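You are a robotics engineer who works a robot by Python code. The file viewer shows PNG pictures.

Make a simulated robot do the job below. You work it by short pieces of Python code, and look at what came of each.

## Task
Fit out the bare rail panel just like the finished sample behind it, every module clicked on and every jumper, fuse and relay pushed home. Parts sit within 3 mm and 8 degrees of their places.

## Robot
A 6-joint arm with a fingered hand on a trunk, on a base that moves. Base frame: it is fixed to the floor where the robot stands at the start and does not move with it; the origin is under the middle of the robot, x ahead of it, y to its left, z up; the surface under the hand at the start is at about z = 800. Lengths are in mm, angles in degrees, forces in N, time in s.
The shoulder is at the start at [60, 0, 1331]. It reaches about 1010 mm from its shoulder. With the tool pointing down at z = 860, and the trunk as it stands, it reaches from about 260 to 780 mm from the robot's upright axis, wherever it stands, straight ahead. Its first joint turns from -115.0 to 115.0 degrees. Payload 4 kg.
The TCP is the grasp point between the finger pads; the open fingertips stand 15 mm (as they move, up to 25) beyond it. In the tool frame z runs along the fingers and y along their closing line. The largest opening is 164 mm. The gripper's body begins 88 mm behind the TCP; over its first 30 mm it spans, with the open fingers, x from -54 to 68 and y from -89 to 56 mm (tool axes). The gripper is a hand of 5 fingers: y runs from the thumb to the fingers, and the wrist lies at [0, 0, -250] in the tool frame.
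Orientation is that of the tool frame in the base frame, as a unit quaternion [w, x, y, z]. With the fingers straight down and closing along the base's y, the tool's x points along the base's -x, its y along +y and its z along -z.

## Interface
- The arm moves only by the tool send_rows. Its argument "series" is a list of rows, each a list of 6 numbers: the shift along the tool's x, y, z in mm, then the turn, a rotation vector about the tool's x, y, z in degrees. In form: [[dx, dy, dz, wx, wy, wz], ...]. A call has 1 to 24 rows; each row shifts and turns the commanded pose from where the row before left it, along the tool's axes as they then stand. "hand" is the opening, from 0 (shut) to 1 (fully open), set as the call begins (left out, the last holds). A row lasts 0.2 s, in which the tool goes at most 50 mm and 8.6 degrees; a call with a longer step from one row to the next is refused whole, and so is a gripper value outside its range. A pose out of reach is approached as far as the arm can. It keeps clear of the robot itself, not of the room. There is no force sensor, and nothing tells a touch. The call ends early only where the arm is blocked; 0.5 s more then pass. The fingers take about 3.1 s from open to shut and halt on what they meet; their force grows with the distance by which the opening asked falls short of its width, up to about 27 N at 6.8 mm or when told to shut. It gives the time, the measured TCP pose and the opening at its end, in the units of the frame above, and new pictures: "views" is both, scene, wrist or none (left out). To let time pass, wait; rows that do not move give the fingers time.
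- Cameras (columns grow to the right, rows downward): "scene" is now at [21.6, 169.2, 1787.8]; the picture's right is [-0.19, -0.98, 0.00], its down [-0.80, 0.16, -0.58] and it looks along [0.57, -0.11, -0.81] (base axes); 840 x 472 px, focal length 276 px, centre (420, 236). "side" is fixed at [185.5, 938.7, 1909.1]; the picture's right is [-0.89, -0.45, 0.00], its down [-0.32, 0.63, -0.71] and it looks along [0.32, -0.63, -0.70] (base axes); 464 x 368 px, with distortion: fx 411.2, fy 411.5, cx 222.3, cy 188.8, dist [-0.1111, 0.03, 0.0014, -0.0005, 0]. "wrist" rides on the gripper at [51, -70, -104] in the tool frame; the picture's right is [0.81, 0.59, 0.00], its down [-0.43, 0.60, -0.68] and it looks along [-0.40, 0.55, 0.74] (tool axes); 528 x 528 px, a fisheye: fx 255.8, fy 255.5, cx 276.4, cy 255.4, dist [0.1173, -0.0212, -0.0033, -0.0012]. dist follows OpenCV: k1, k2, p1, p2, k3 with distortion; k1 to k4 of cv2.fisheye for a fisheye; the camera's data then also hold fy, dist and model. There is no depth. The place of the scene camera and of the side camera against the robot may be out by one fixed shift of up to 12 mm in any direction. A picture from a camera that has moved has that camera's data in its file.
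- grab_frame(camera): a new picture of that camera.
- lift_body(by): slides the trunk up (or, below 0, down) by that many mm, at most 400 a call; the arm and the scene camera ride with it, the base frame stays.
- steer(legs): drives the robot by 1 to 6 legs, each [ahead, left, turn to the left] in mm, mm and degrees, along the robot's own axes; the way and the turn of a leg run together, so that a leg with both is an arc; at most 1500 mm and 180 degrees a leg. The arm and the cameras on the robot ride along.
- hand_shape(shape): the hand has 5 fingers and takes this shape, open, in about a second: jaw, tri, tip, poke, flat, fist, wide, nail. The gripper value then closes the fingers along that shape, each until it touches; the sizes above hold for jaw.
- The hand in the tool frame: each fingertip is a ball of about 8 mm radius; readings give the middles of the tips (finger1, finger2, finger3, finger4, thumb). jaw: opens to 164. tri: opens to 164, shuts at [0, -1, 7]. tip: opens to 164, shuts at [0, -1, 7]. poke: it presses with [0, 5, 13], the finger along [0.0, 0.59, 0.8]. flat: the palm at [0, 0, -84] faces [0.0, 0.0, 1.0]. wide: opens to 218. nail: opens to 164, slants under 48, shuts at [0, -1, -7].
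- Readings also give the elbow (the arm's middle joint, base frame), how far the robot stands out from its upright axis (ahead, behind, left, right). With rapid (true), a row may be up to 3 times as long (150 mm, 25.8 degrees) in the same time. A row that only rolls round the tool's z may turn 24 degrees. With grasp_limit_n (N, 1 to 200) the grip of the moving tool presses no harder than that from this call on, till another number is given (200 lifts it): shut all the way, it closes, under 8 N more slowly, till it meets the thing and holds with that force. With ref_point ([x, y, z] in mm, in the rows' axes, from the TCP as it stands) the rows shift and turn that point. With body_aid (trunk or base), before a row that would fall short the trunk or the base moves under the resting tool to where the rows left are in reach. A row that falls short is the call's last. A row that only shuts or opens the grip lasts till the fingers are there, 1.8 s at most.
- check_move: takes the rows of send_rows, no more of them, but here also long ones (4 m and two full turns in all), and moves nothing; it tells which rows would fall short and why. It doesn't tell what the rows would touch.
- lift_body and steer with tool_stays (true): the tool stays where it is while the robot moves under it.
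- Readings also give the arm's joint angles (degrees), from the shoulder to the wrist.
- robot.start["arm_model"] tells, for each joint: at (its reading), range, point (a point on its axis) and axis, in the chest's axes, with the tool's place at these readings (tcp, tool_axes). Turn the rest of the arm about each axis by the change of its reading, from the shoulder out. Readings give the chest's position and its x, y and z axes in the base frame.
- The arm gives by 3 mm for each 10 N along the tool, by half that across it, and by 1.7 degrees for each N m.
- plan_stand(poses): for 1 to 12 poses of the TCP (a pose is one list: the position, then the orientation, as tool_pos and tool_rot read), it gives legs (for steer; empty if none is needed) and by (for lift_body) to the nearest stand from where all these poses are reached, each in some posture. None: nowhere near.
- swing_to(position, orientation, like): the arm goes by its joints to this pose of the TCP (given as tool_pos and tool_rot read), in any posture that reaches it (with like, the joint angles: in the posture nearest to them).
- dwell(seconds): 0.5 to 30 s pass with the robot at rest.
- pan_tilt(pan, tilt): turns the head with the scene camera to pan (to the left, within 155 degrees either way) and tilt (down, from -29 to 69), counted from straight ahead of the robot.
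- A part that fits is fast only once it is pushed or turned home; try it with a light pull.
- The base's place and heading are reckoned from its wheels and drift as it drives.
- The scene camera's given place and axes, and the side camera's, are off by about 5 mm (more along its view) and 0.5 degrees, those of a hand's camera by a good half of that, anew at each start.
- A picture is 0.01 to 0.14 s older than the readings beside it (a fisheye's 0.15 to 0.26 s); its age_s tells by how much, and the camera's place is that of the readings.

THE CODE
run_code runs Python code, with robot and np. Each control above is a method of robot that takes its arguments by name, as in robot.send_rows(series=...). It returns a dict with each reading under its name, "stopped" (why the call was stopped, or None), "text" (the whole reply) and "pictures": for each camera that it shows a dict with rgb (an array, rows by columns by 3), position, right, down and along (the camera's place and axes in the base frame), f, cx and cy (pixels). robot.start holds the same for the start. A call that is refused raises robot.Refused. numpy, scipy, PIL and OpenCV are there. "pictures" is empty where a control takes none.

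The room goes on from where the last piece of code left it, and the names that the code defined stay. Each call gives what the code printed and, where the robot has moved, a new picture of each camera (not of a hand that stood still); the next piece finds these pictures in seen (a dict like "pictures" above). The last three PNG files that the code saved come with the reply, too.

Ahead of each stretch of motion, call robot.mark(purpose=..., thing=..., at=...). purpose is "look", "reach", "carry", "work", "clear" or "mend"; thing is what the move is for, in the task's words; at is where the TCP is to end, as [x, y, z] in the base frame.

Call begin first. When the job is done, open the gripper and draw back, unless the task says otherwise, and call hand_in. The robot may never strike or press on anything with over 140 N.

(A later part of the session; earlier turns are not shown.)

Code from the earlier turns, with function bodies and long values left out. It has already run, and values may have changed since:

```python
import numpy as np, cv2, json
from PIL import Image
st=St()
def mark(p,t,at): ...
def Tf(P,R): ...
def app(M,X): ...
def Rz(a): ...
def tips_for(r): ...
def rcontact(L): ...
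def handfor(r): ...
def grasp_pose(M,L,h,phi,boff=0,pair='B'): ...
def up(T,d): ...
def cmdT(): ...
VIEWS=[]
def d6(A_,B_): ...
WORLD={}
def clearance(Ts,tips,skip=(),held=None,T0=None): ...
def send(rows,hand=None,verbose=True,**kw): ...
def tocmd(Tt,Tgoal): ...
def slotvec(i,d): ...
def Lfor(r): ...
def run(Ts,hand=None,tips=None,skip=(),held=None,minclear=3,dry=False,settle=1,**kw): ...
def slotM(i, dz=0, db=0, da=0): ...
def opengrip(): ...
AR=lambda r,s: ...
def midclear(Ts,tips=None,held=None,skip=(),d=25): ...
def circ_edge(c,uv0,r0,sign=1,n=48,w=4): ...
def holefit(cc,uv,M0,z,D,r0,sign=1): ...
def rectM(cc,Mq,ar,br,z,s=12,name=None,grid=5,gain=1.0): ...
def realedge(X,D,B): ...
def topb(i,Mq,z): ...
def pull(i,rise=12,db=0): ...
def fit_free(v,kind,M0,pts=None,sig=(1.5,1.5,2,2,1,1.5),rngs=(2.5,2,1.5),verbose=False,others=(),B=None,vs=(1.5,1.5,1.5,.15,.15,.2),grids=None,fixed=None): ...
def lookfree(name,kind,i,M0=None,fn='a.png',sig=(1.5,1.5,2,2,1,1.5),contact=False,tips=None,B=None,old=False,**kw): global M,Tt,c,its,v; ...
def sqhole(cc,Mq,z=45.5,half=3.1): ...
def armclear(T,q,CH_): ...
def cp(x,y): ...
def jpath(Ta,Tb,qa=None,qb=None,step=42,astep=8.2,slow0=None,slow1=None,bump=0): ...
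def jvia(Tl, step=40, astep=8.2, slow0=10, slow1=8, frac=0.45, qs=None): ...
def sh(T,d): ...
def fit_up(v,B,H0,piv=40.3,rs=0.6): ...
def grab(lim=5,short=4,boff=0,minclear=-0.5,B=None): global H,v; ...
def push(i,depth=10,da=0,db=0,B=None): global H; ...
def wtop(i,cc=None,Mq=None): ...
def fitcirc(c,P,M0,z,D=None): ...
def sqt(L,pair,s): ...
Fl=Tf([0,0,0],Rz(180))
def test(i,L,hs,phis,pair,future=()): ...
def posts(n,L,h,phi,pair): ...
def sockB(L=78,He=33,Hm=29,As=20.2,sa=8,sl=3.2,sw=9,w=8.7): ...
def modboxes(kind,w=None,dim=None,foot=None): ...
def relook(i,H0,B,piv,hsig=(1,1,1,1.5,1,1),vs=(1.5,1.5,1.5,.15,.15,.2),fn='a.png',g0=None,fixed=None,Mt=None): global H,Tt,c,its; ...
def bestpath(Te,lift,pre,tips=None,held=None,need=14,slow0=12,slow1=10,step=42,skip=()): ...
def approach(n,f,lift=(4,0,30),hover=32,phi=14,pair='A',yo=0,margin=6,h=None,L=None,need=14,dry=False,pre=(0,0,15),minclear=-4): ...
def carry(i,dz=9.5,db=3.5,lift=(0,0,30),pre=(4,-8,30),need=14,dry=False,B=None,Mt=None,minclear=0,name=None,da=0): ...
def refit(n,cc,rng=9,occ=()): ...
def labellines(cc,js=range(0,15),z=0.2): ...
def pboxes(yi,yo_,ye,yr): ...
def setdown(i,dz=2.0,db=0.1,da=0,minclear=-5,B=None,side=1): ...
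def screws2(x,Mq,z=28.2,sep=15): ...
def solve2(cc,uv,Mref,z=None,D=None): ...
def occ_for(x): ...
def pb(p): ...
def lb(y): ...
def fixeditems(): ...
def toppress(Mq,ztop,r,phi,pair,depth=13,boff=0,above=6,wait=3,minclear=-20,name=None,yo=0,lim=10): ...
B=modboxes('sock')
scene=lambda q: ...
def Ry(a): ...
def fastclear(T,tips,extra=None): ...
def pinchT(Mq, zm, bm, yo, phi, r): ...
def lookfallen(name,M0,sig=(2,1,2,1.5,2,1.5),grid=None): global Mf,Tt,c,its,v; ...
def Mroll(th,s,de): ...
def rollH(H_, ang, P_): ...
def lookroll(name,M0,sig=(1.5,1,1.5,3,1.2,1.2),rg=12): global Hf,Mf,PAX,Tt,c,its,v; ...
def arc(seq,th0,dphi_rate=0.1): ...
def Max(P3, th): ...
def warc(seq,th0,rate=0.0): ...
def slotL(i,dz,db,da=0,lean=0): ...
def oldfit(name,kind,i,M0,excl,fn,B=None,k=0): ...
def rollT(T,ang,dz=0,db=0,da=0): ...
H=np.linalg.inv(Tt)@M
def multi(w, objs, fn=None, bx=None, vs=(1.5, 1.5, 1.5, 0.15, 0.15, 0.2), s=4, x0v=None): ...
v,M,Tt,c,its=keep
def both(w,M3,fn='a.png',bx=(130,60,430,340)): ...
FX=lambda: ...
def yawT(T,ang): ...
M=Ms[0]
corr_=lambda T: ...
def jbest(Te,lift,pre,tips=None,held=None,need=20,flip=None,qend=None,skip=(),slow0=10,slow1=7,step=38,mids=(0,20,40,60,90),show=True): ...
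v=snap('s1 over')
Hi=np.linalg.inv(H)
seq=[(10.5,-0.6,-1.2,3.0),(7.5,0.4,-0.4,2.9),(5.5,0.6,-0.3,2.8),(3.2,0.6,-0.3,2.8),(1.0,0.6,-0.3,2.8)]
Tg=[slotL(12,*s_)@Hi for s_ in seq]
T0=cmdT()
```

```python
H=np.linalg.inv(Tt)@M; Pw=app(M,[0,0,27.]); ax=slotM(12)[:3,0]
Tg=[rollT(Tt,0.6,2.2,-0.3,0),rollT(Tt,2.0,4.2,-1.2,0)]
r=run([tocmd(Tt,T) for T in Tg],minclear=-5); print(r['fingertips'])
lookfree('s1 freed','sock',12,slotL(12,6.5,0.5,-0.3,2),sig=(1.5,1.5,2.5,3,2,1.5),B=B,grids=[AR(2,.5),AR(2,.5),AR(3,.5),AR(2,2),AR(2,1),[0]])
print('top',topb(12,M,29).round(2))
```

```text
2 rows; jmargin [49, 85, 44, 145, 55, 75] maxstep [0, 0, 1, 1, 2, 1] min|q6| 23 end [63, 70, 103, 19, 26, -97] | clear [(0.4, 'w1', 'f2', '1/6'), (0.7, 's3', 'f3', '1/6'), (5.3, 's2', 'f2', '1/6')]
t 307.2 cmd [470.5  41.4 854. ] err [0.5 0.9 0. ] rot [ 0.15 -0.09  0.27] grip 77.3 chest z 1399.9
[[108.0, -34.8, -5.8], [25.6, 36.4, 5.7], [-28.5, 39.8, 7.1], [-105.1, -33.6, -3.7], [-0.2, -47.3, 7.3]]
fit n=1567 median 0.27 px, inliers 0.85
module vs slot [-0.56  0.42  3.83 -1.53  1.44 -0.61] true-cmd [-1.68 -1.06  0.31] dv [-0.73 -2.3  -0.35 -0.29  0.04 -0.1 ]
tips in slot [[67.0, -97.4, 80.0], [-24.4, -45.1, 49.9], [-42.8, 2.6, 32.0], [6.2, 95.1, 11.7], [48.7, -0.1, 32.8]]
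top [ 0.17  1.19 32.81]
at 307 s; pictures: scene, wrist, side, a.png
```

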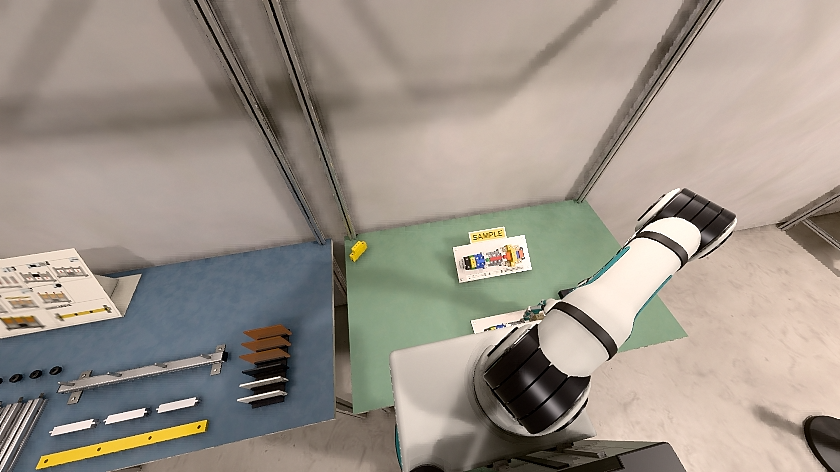

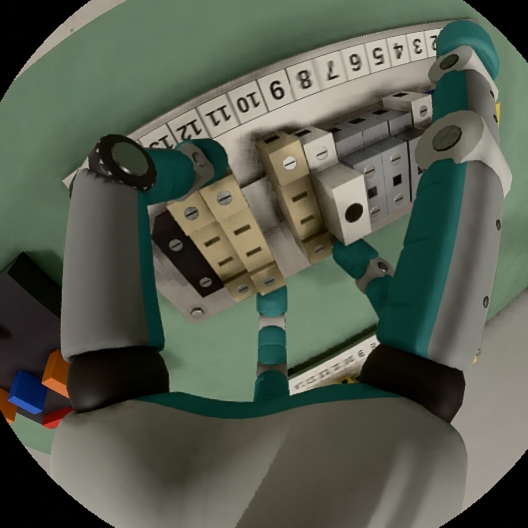

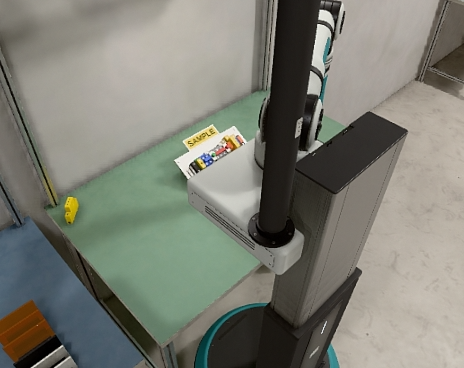

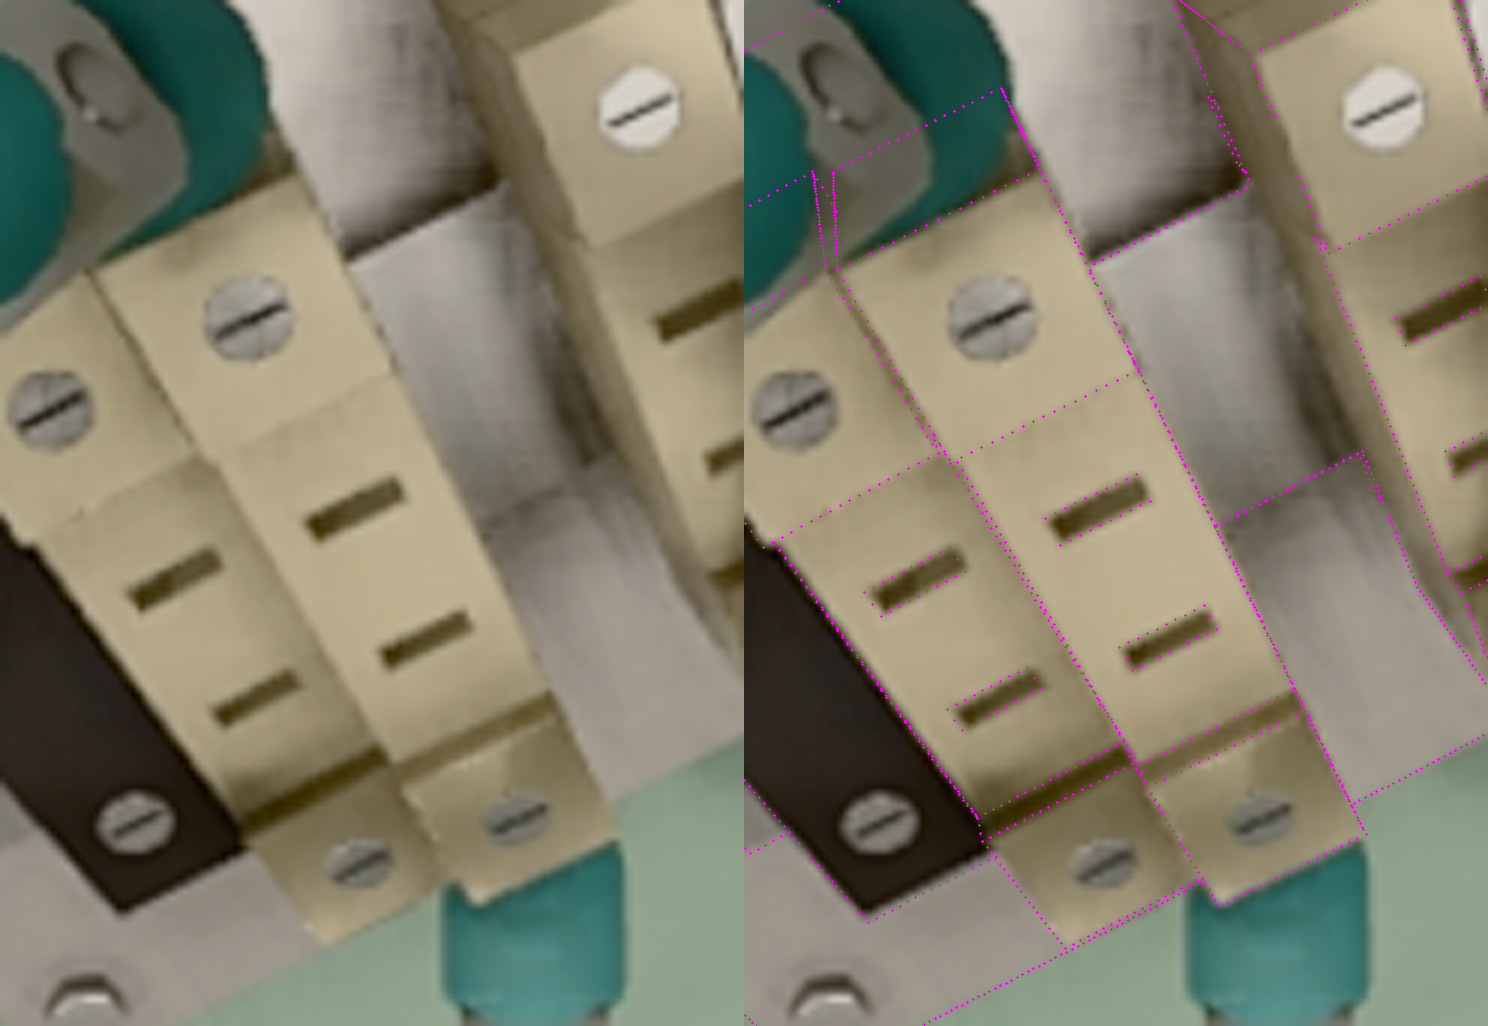

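```python
T0=cmdT()
run([sh(T0,slotvec(12,[0.3,0.0,-1.8])),sh(T0,slotvec(12,[0.3,0.3,-3.2])),sh(T0,slotvec(12,[0.3,1.3,-3.2]))],minclear=-5)
lookfree('s1 set4','sock',12,slotL(12,2.5,0.6,-0.3,2),sig=(1.5,1.5,2.5,3,2,1.5),B=B,grids=[AR(2,.5),AR(2,.5),AR(3,.5),AR(2,2),AR(2,1),[0]])
print('top',topb(12,M,29).round(2))
```

```text
3 rows; jmargin [49, 85, 45, 145, 55, 75] maxstep [0, 1, 1, 0, 0, 0] min|q6| 26 end [63, 70, 102, 19, 26, -97] | clear [(-0.8, 'w1', 'f2', '3/9'), (-0.0, 's3', 'f3', '9/9'), (6.5, 's2', 'f2', '9/9')]
t 308.2 cmd [470.2  40.1 850.8] err [1.5 1.2 0.4] rot [ 0.15 -0.09  0.27] grip 77.3 chest z 1399.9
fit n=1587 median 0.30 px, inliers 0.86
module vs slot [-1.31  0.84  2.78 -1.21  2.84 -0.07] true-cmd [-1.51 -0.76  1.36] dv [-0.66 -2.41 -1.33 -0.29  0.01 -0.  ]
tips in slot [[65.6, -94.3, 74.6], [-24.3, -44.1, 47.8], [-43.1, 3.4, 30.1], [6.8, 95.7, 9.5], [47.8, 0.8, 30.6]]
top [ 0.13  1.46 31.74]
at 308 s; pictures: scene, wrist, side, a.png
```

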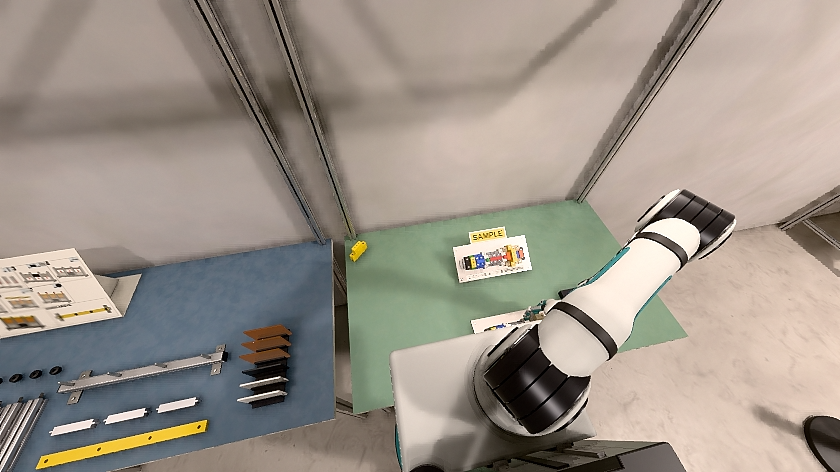

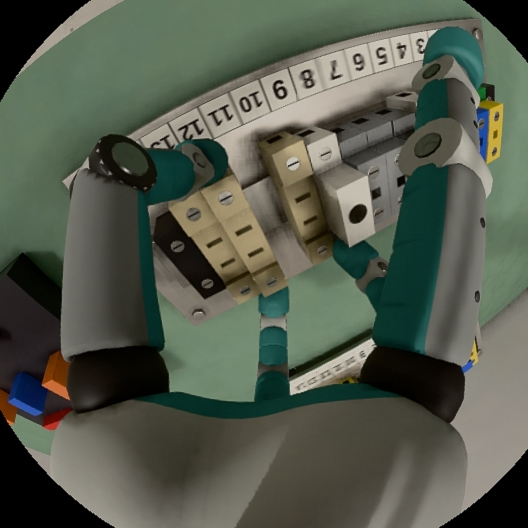

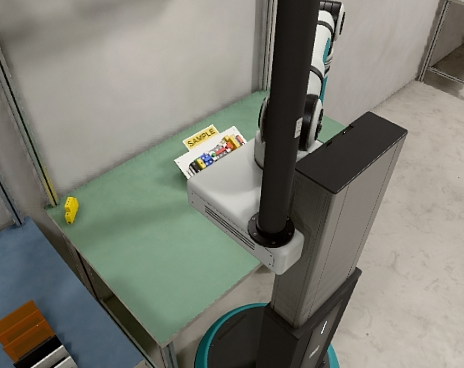

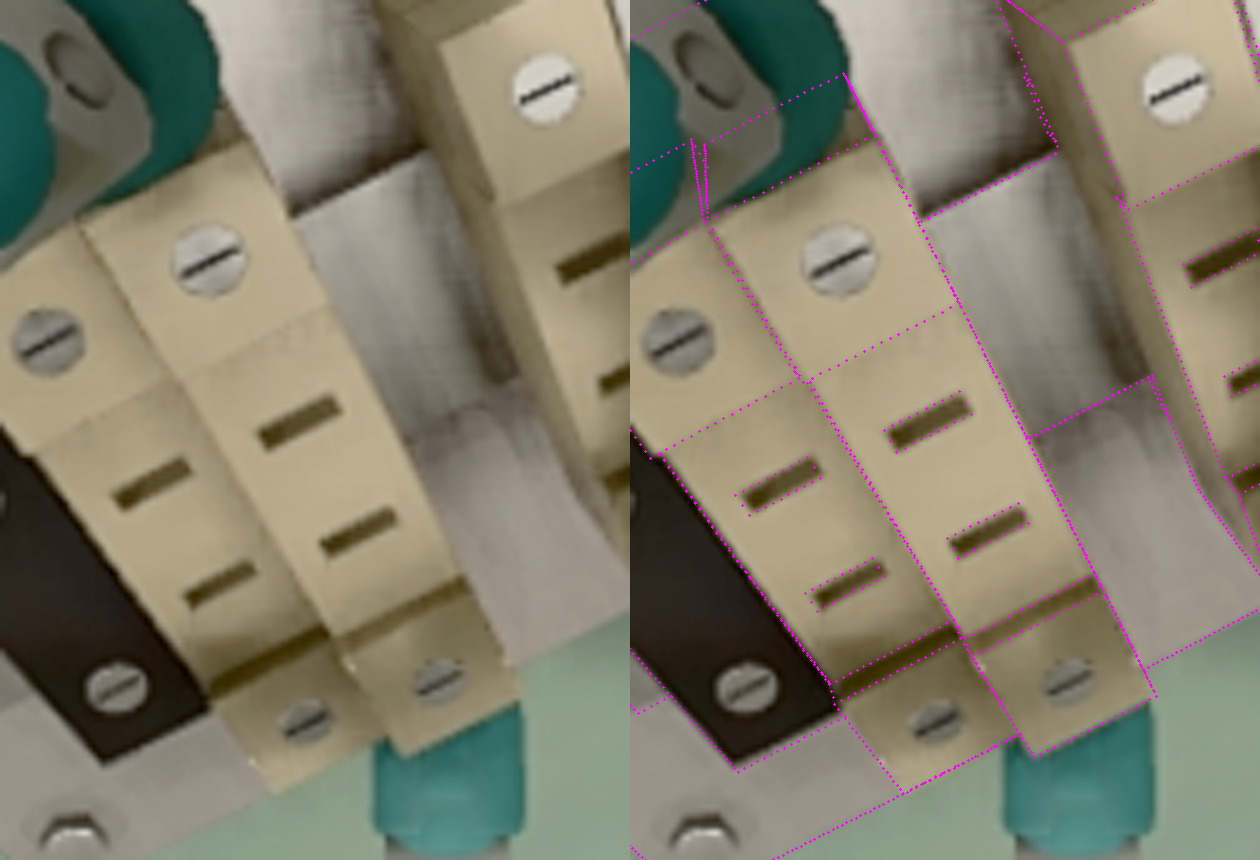

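```python
keep=(v,M.copy(),Tt.copy(),c,its)
ims=[]
for nm_,bx in(('s3 at edge',(160,175,260,300)),('s3 fallen',(205,135,305,260)),('s3 before push',(170,130,270,255))):
    w=[w for w in VIEWS if w['name']==nm_][0]; im=Image.fromarray((255*(np.clip(w['rgb'],0,255)/255)**0.6).astype(np.uint8)).crop(bx).resize((600,750),Image.LANCZOS); ims.append(np.array(im))
Image.fromarray(np.hstack(ims)).save('a.png')
```

```text
at 308 s; pictures: a.png
```

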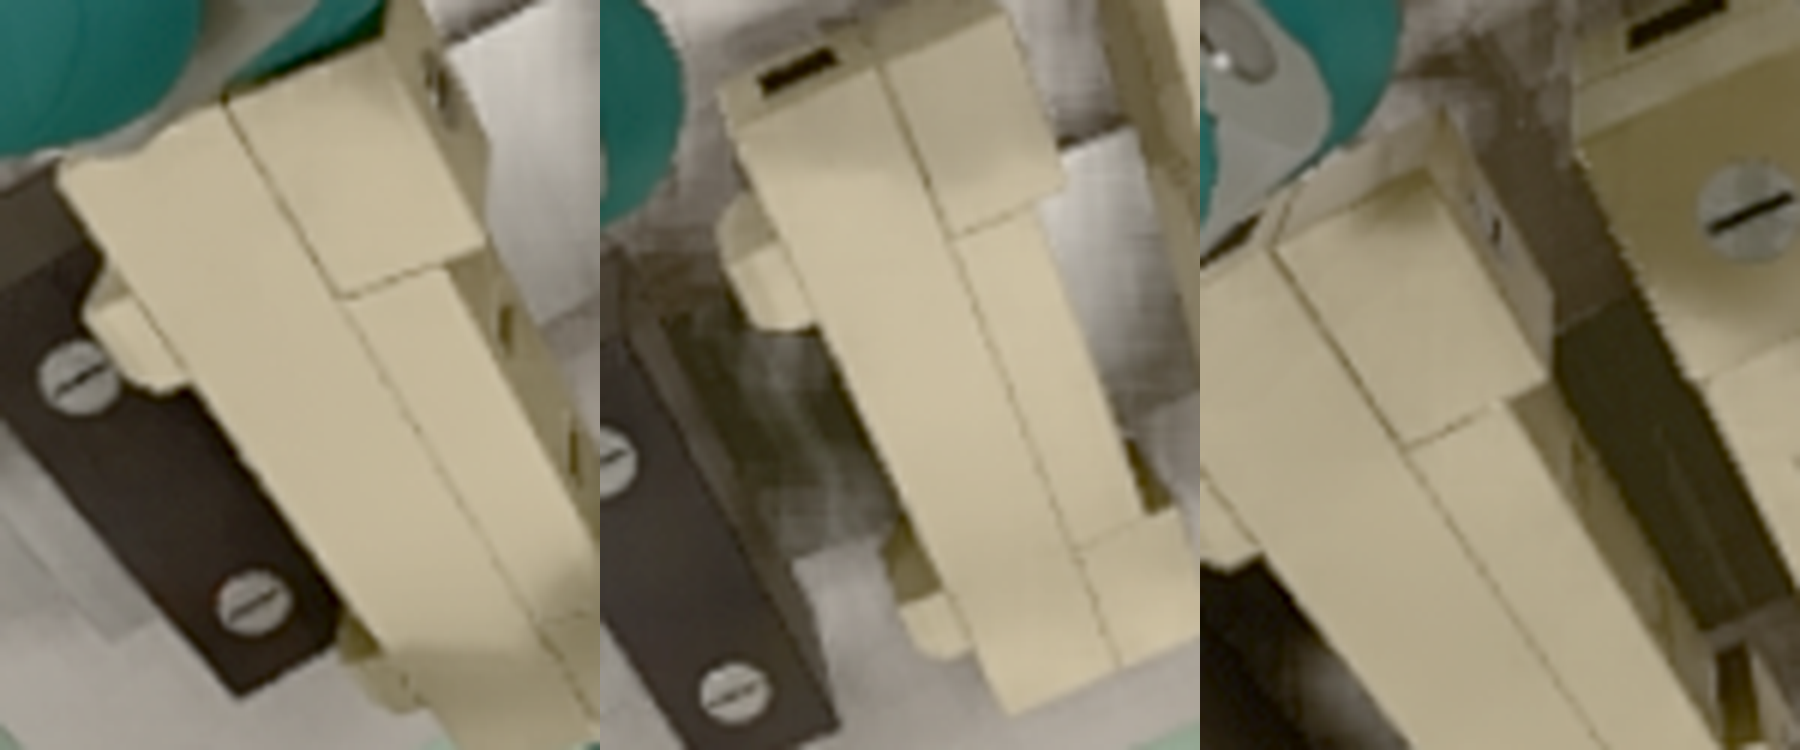

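```python
v,M,Tt,c,its=keep
mark('clear','relay socket',Tt[:3,3]+[0,0,24]); ro=rcontact(79)+6
T0=cmdT(); r=send([[0]*6]*2,hand=handfor(ro)); print(r['fingertips'])
Pw=app(M,[0,0,27.])
Tg=[rollT(Tt,0,5,0,-0.6),rollT(Tt,-0.5,13,0,-1),rollT(Tt,-1.5,21,-0.5,-1)]
T0i=T0@np.linalg.inv(Tt); r=run([T0i@T for T in Tg],minclear=-3,tips=tips_for(ro))
lookfree('s1 standing','sock',12,slotL(12,2.5,0.6,-0.3,2),sig=(1.5,1.5,2.5,3,2,1.5),B=B,grids=[AR(2,.5),AR(2,.5),AR(3,.5),AR(4,2),AR(4,1),[0]])
print('top',topb(12,M,29).round(2))
```

```text
t 309.9 cmd [470.2  40.1 850.8] err [1.2 0.8 0.6] rot [ 0.21 -0.    0.37] grip 97.0 chest z 1399.9
[[109.2, -35.9, -8.1], [32.1, 45.2, 6.4], [-33.1, 45.6, 6.6], [-113.4, -37.5, -10.3], [-0.1, -56.9, 6.9]]
3 rows; jmargin [49, 85, 41, 145, 55, 75] maxstep [0, 2, 2, 0, 1, 1] min|q6| 24 end [63, 67, 106, 19, 24, -97] | clear [(3.9, 's3', 'f3', '1/9'), (6.5, 'w1', 'f2', '1/9'), (8.2, 'g3', 'f2', '1/9')]
t 310.9 cmd [471.3  41.  871.5] err [ 0.5 -0.3  0.1] rot [0.16 0.3  0.17] grip 97.0 chest z 1399.9
fit n=1735 median 0.27 px, inliers 0.87
module vs slot [-2.19  1.42  1.87 -0.    3.47  0.33] true-cmd [-2.88 -1.64 -0.15] dv [-0.99 -3.25  0.18 -0.31  0.2  -0.14]
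tips in slot [[69.0, -99.2, 99.4], [-30.7, -52.8, 67.9], [-49.2, 6.7, 48.6], [8.2, 107.5, 34.8], [58.4, 3.8, 50.0]]
top [-0.43  1.43 30.82]
at 311 s; pictures: scene, wrist, side, a.png
```

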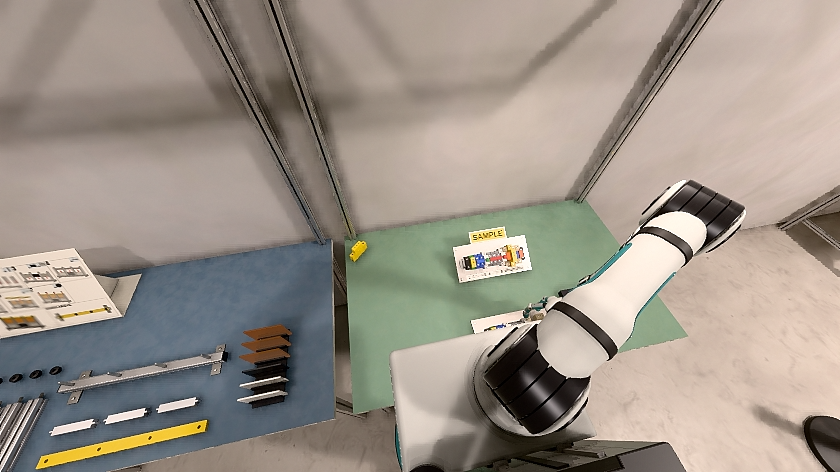

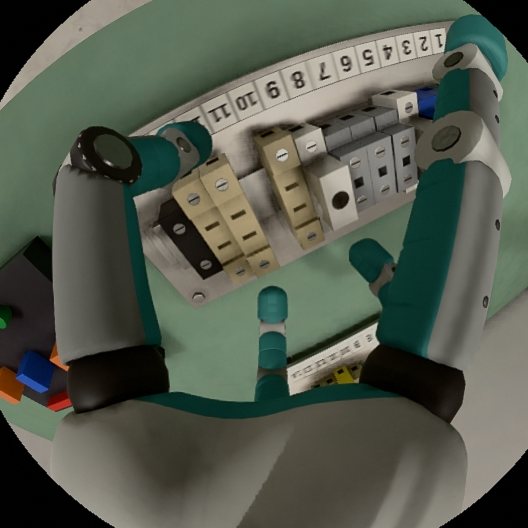

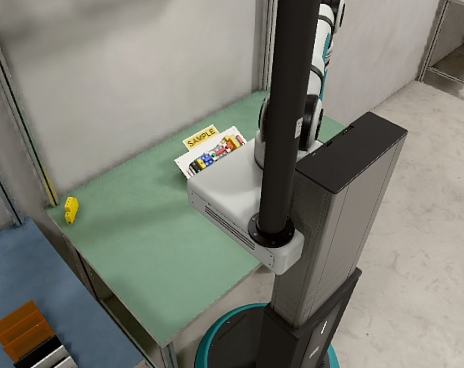

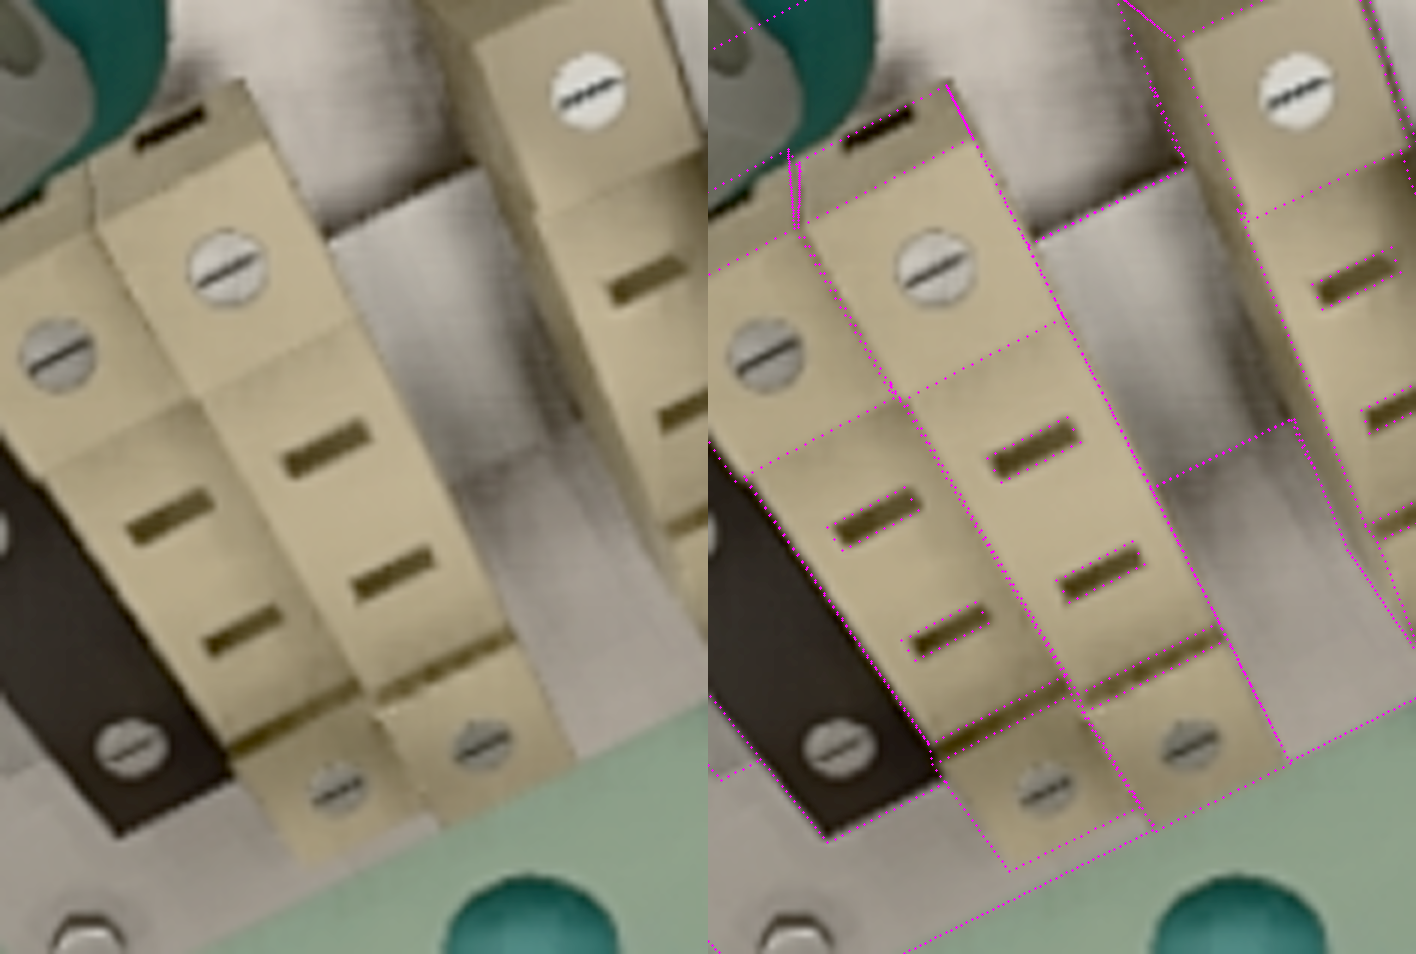

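```python
Mq=slotM(12,dz=1.3,db=1.6,da=-0.8); st.obj='s1'; rp=33
Tp=grasp_pose(Mq@Fl@Tf([0,0,0],Rz(-2)),Lfor(rp),32.8+7,-13,0,'B'); print(app(np.linalg.inv(slotM(12))@Tp,tips_for(rp)).round(1).tolist(),clearance([up(Tp,8),Tp],tips_for(rp)))
tlB=np.array([[103,-33,-1],[17,25.5,4.3],[-14,22.3,2],[-99,-33,-1],[0,-24.5,2]]); print(clearance([up(Tp,-4)],tlB))
```

```text
[[65.1, -99.7, 82.2], [-21.4, -33.7, 49.4], [-32.2, 2.7, 41.1], [3.0, 110.6, 34.2], [30.6, 0.5, 41.1]] [(3.7, 'w1', 'f2', '4/4'), (4.5, 's3', 'f3', '4/4'), (9.7, 's2', 'f2', '4/4'), (21.4, 'k2', 'f3', '4/4')]
[(4.8, 'w1', 'f2', '1/1'), (5.9, 's3', 'f3', '1/1'), (7.4, 's2', 'f2', '1/1'), (21.8, 'panel', 'f4', '1/1')]
at 311 s; pictures: none, as the robot has not moved
```

```python
toppress(Mq,32.8,rp,13,'B',depth=13.5,above=7,wait=3,name='relay socket',lim=10,yo=-2)
lookfree('s1 top press','sock',12,slotM(12,dz=-1.2,db=1.6,da=-.5),contact=True,sig=(1,1.5,2.5,1.5,2,1),B=B,grids=[AR(1,.5),AR(2,.5),AR(3,.5),[0],AR(3,1),[0]])
print('top',topb(12,M,29).round(2))
```

```text
to press [-5.   3.6  3.3  0.5 -4.7  0.1]
hover clear [(4.7, 'w1', 'f2', '1/1'), (10.4, 's3', 'f3', '1/1')] touch [(2.4, 's3', 'f3', '1/1'), (3.4, 'w1', 'f2', '1/1')]
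9 rows; jmargin [50, 84, 39, 142, 59, 73] maxstep [0, 1, 1, 1, 2, 1] min|q6| 17 end [62, 69, 106, 22, 17, -99] | clear [(-3.8, 's2', 'f2', '27/27'), (-1.2, 's3', 'f3', '27/27'), (3.5, 'w1', 'f2', '27/27')]
t 313.4 cmd [476.1  38.3 846.7] err [ 4.3 -3.7  5.9] rot [-0.37 -0.81  0.15] grip 53.3 chest z 1399.9
[[88.8, -28.8, 5.4], [15.8, 22.5, 4.1], [-16.2, 31.1, 4.2], [-96.2, -30.7, 0.9], [1.0, -23.2, 2.5]]
fit n=1470 median 0.26 px, inliers 0.88
module vs slot [ 0.62  0.13 -0.46 -0.03 -1.84 -0.09] true-cmd [ 1.98 -5.62  7.52] dv [-0.83 -2.49 -1.28 -0.31 -0.11  0.03]
tips in slot [[46.2, -79.8, 53.5], [-23.3, -24.5, 44.9], [-40.4, 3.2, 39.3], [-3.3, 95.6, 21.7], [16.5, 1.9, 39.7]]
top [-0.31  0.15 28.52]
at 313 s; pictures: scene, wrist, side, a.png
```

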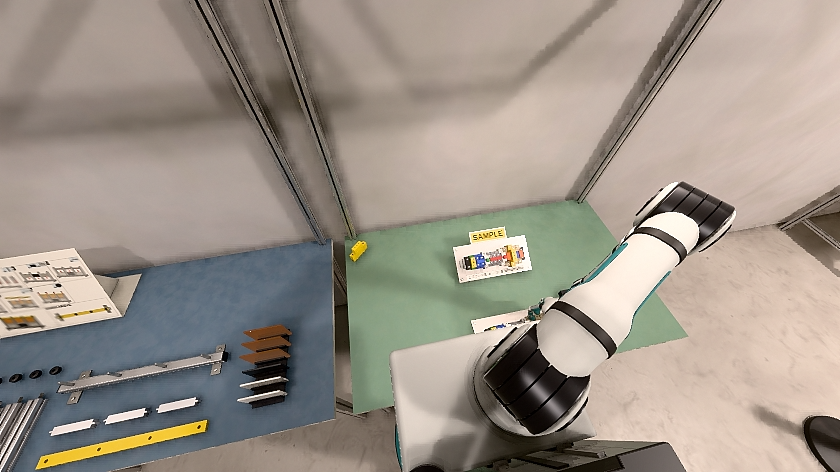

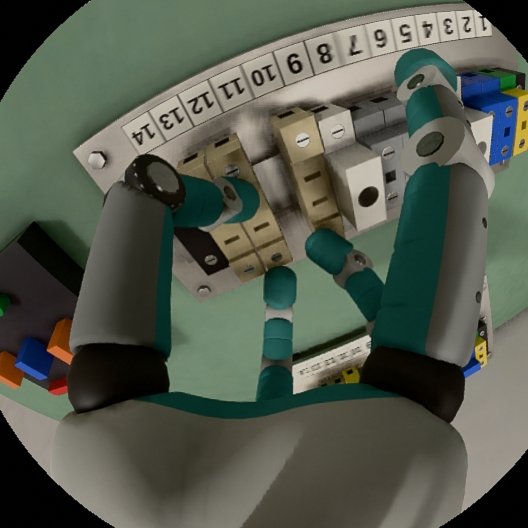

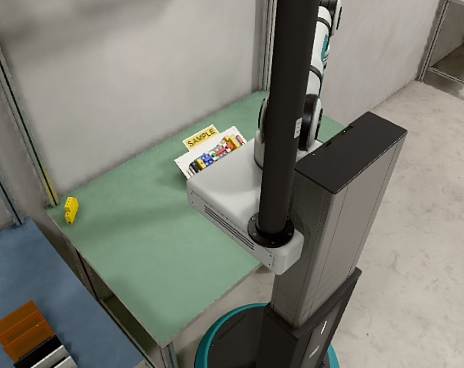

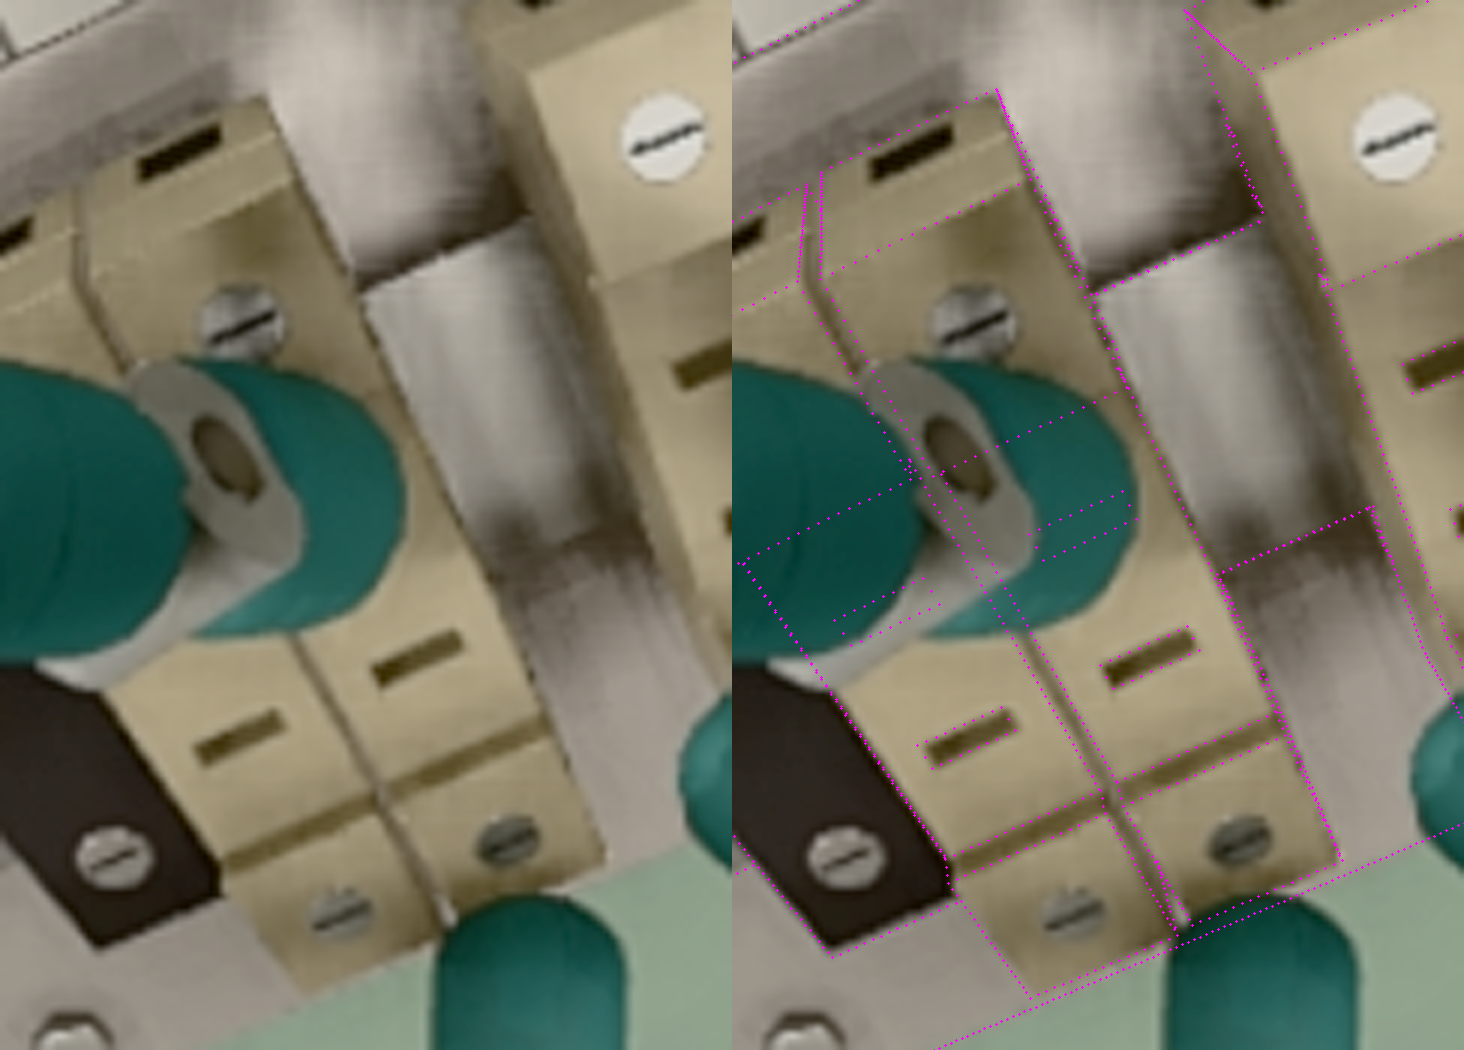

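```python
mark('clear','relay socket',st.P+[0,0,24]); T0=cmdT()
r=run([up(T0,z) for z in(7,15,23)],tips=tips_for(rp),minclear=-20,hand=handfor(38)); print(r['fingertips'])
lookfree('s1 after','sock',12,slotM(12,dz=-1,db=0.3,da=0),sig=(1,1.5,2,1.5,2,1),B=B,grids=[AR(1,.5),AR(1,.5),AR(2,.5),[0],AR(3,1),[0]])
def socks(w,M1,fn='a.png',bx=(130,60,430,340)):
    q,Ms,c_=multi(w,[('s3',WORLD['s3'],(1,1,2,1,1.5,1)),('s1',(M1,B),(1,1,2,1,1.5,1)),('s2',WORLD['s2'],(1,1,2,1,1.5,1))],fn,bx)
    for i,m in zip((13,12,10),Ms): print(i,d6(slotM(i),m).round(2).tolist(),app(np.linalg.inv(slotM(i))@m,[[-17.5,0,29],[17.5,0,29]]).round(1).tolist())
    return Ms
Ms=socks(v,M)
```

```text
3 rows; jmargin [50, 84, 38, 142, 63, 73] maxstep [0, 1, 1, 3, 0, 3] min|q6| 17 end [62, 66, 109, 21, 18, -98] | clear [(-1.5, 's2', 'f2', '1/9'), (-0.2, 's3', 'f3', '1/9'), (4.0, 'w1', 'f2', '1/9')]
t 314.4 cmd [476.1  38.3 869.7] err [-1.5  2.   0.5] rot [0.11 0.13 0.01] grip 61.8 chest z 1399.3
[[110.6, -36.4, -10.3], [21.8, 31.4, 6.0], [-22.6, 31.4, 7.7], [-113.1, -36.1, -10.8], [0.2, -39.8, 7.4]]
fit n=1516 median 0.27 px, inliers 0.89
module vs slot [ 0.25 -0.18 -0.6  -0.74 -0.07  0.11] true-cmd [-3.35 -1.39 -0.6 ] dv [-1.37 -3.05  0.53 -0.32 -0.13 -0.01]
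tips in slot [[64.8, -99.1, 89.0], [-24.9, -37.1, 59.7], [-37.1, 4.2, 48.9], [3.3, 111.1, 43.4], [37.6, 1.7, 48.7]]
fit n=1895 median 0.26 px, inliers 0.92
13 [-0.28, 1.23, -0.72, 0.64, 0.07, -0.05] [[-17.7, 0.9, 28.3], [17.3, 0.9, 28.3]]
12 [0.04, -0.31, -0.76, -0.85, 0.09, 0.19] [[-17.4, 0.1, 28.3], [17.6, 0.2, 28.2]]
10 [-0.47, 0.18, -1.22, 0.18, -0.33, -0.1] [[-18.1, 0.1, 27.7], [16.9, 0.1, 27.9]]
at 314 s; pictures: scene, wrist, side, a.png
```

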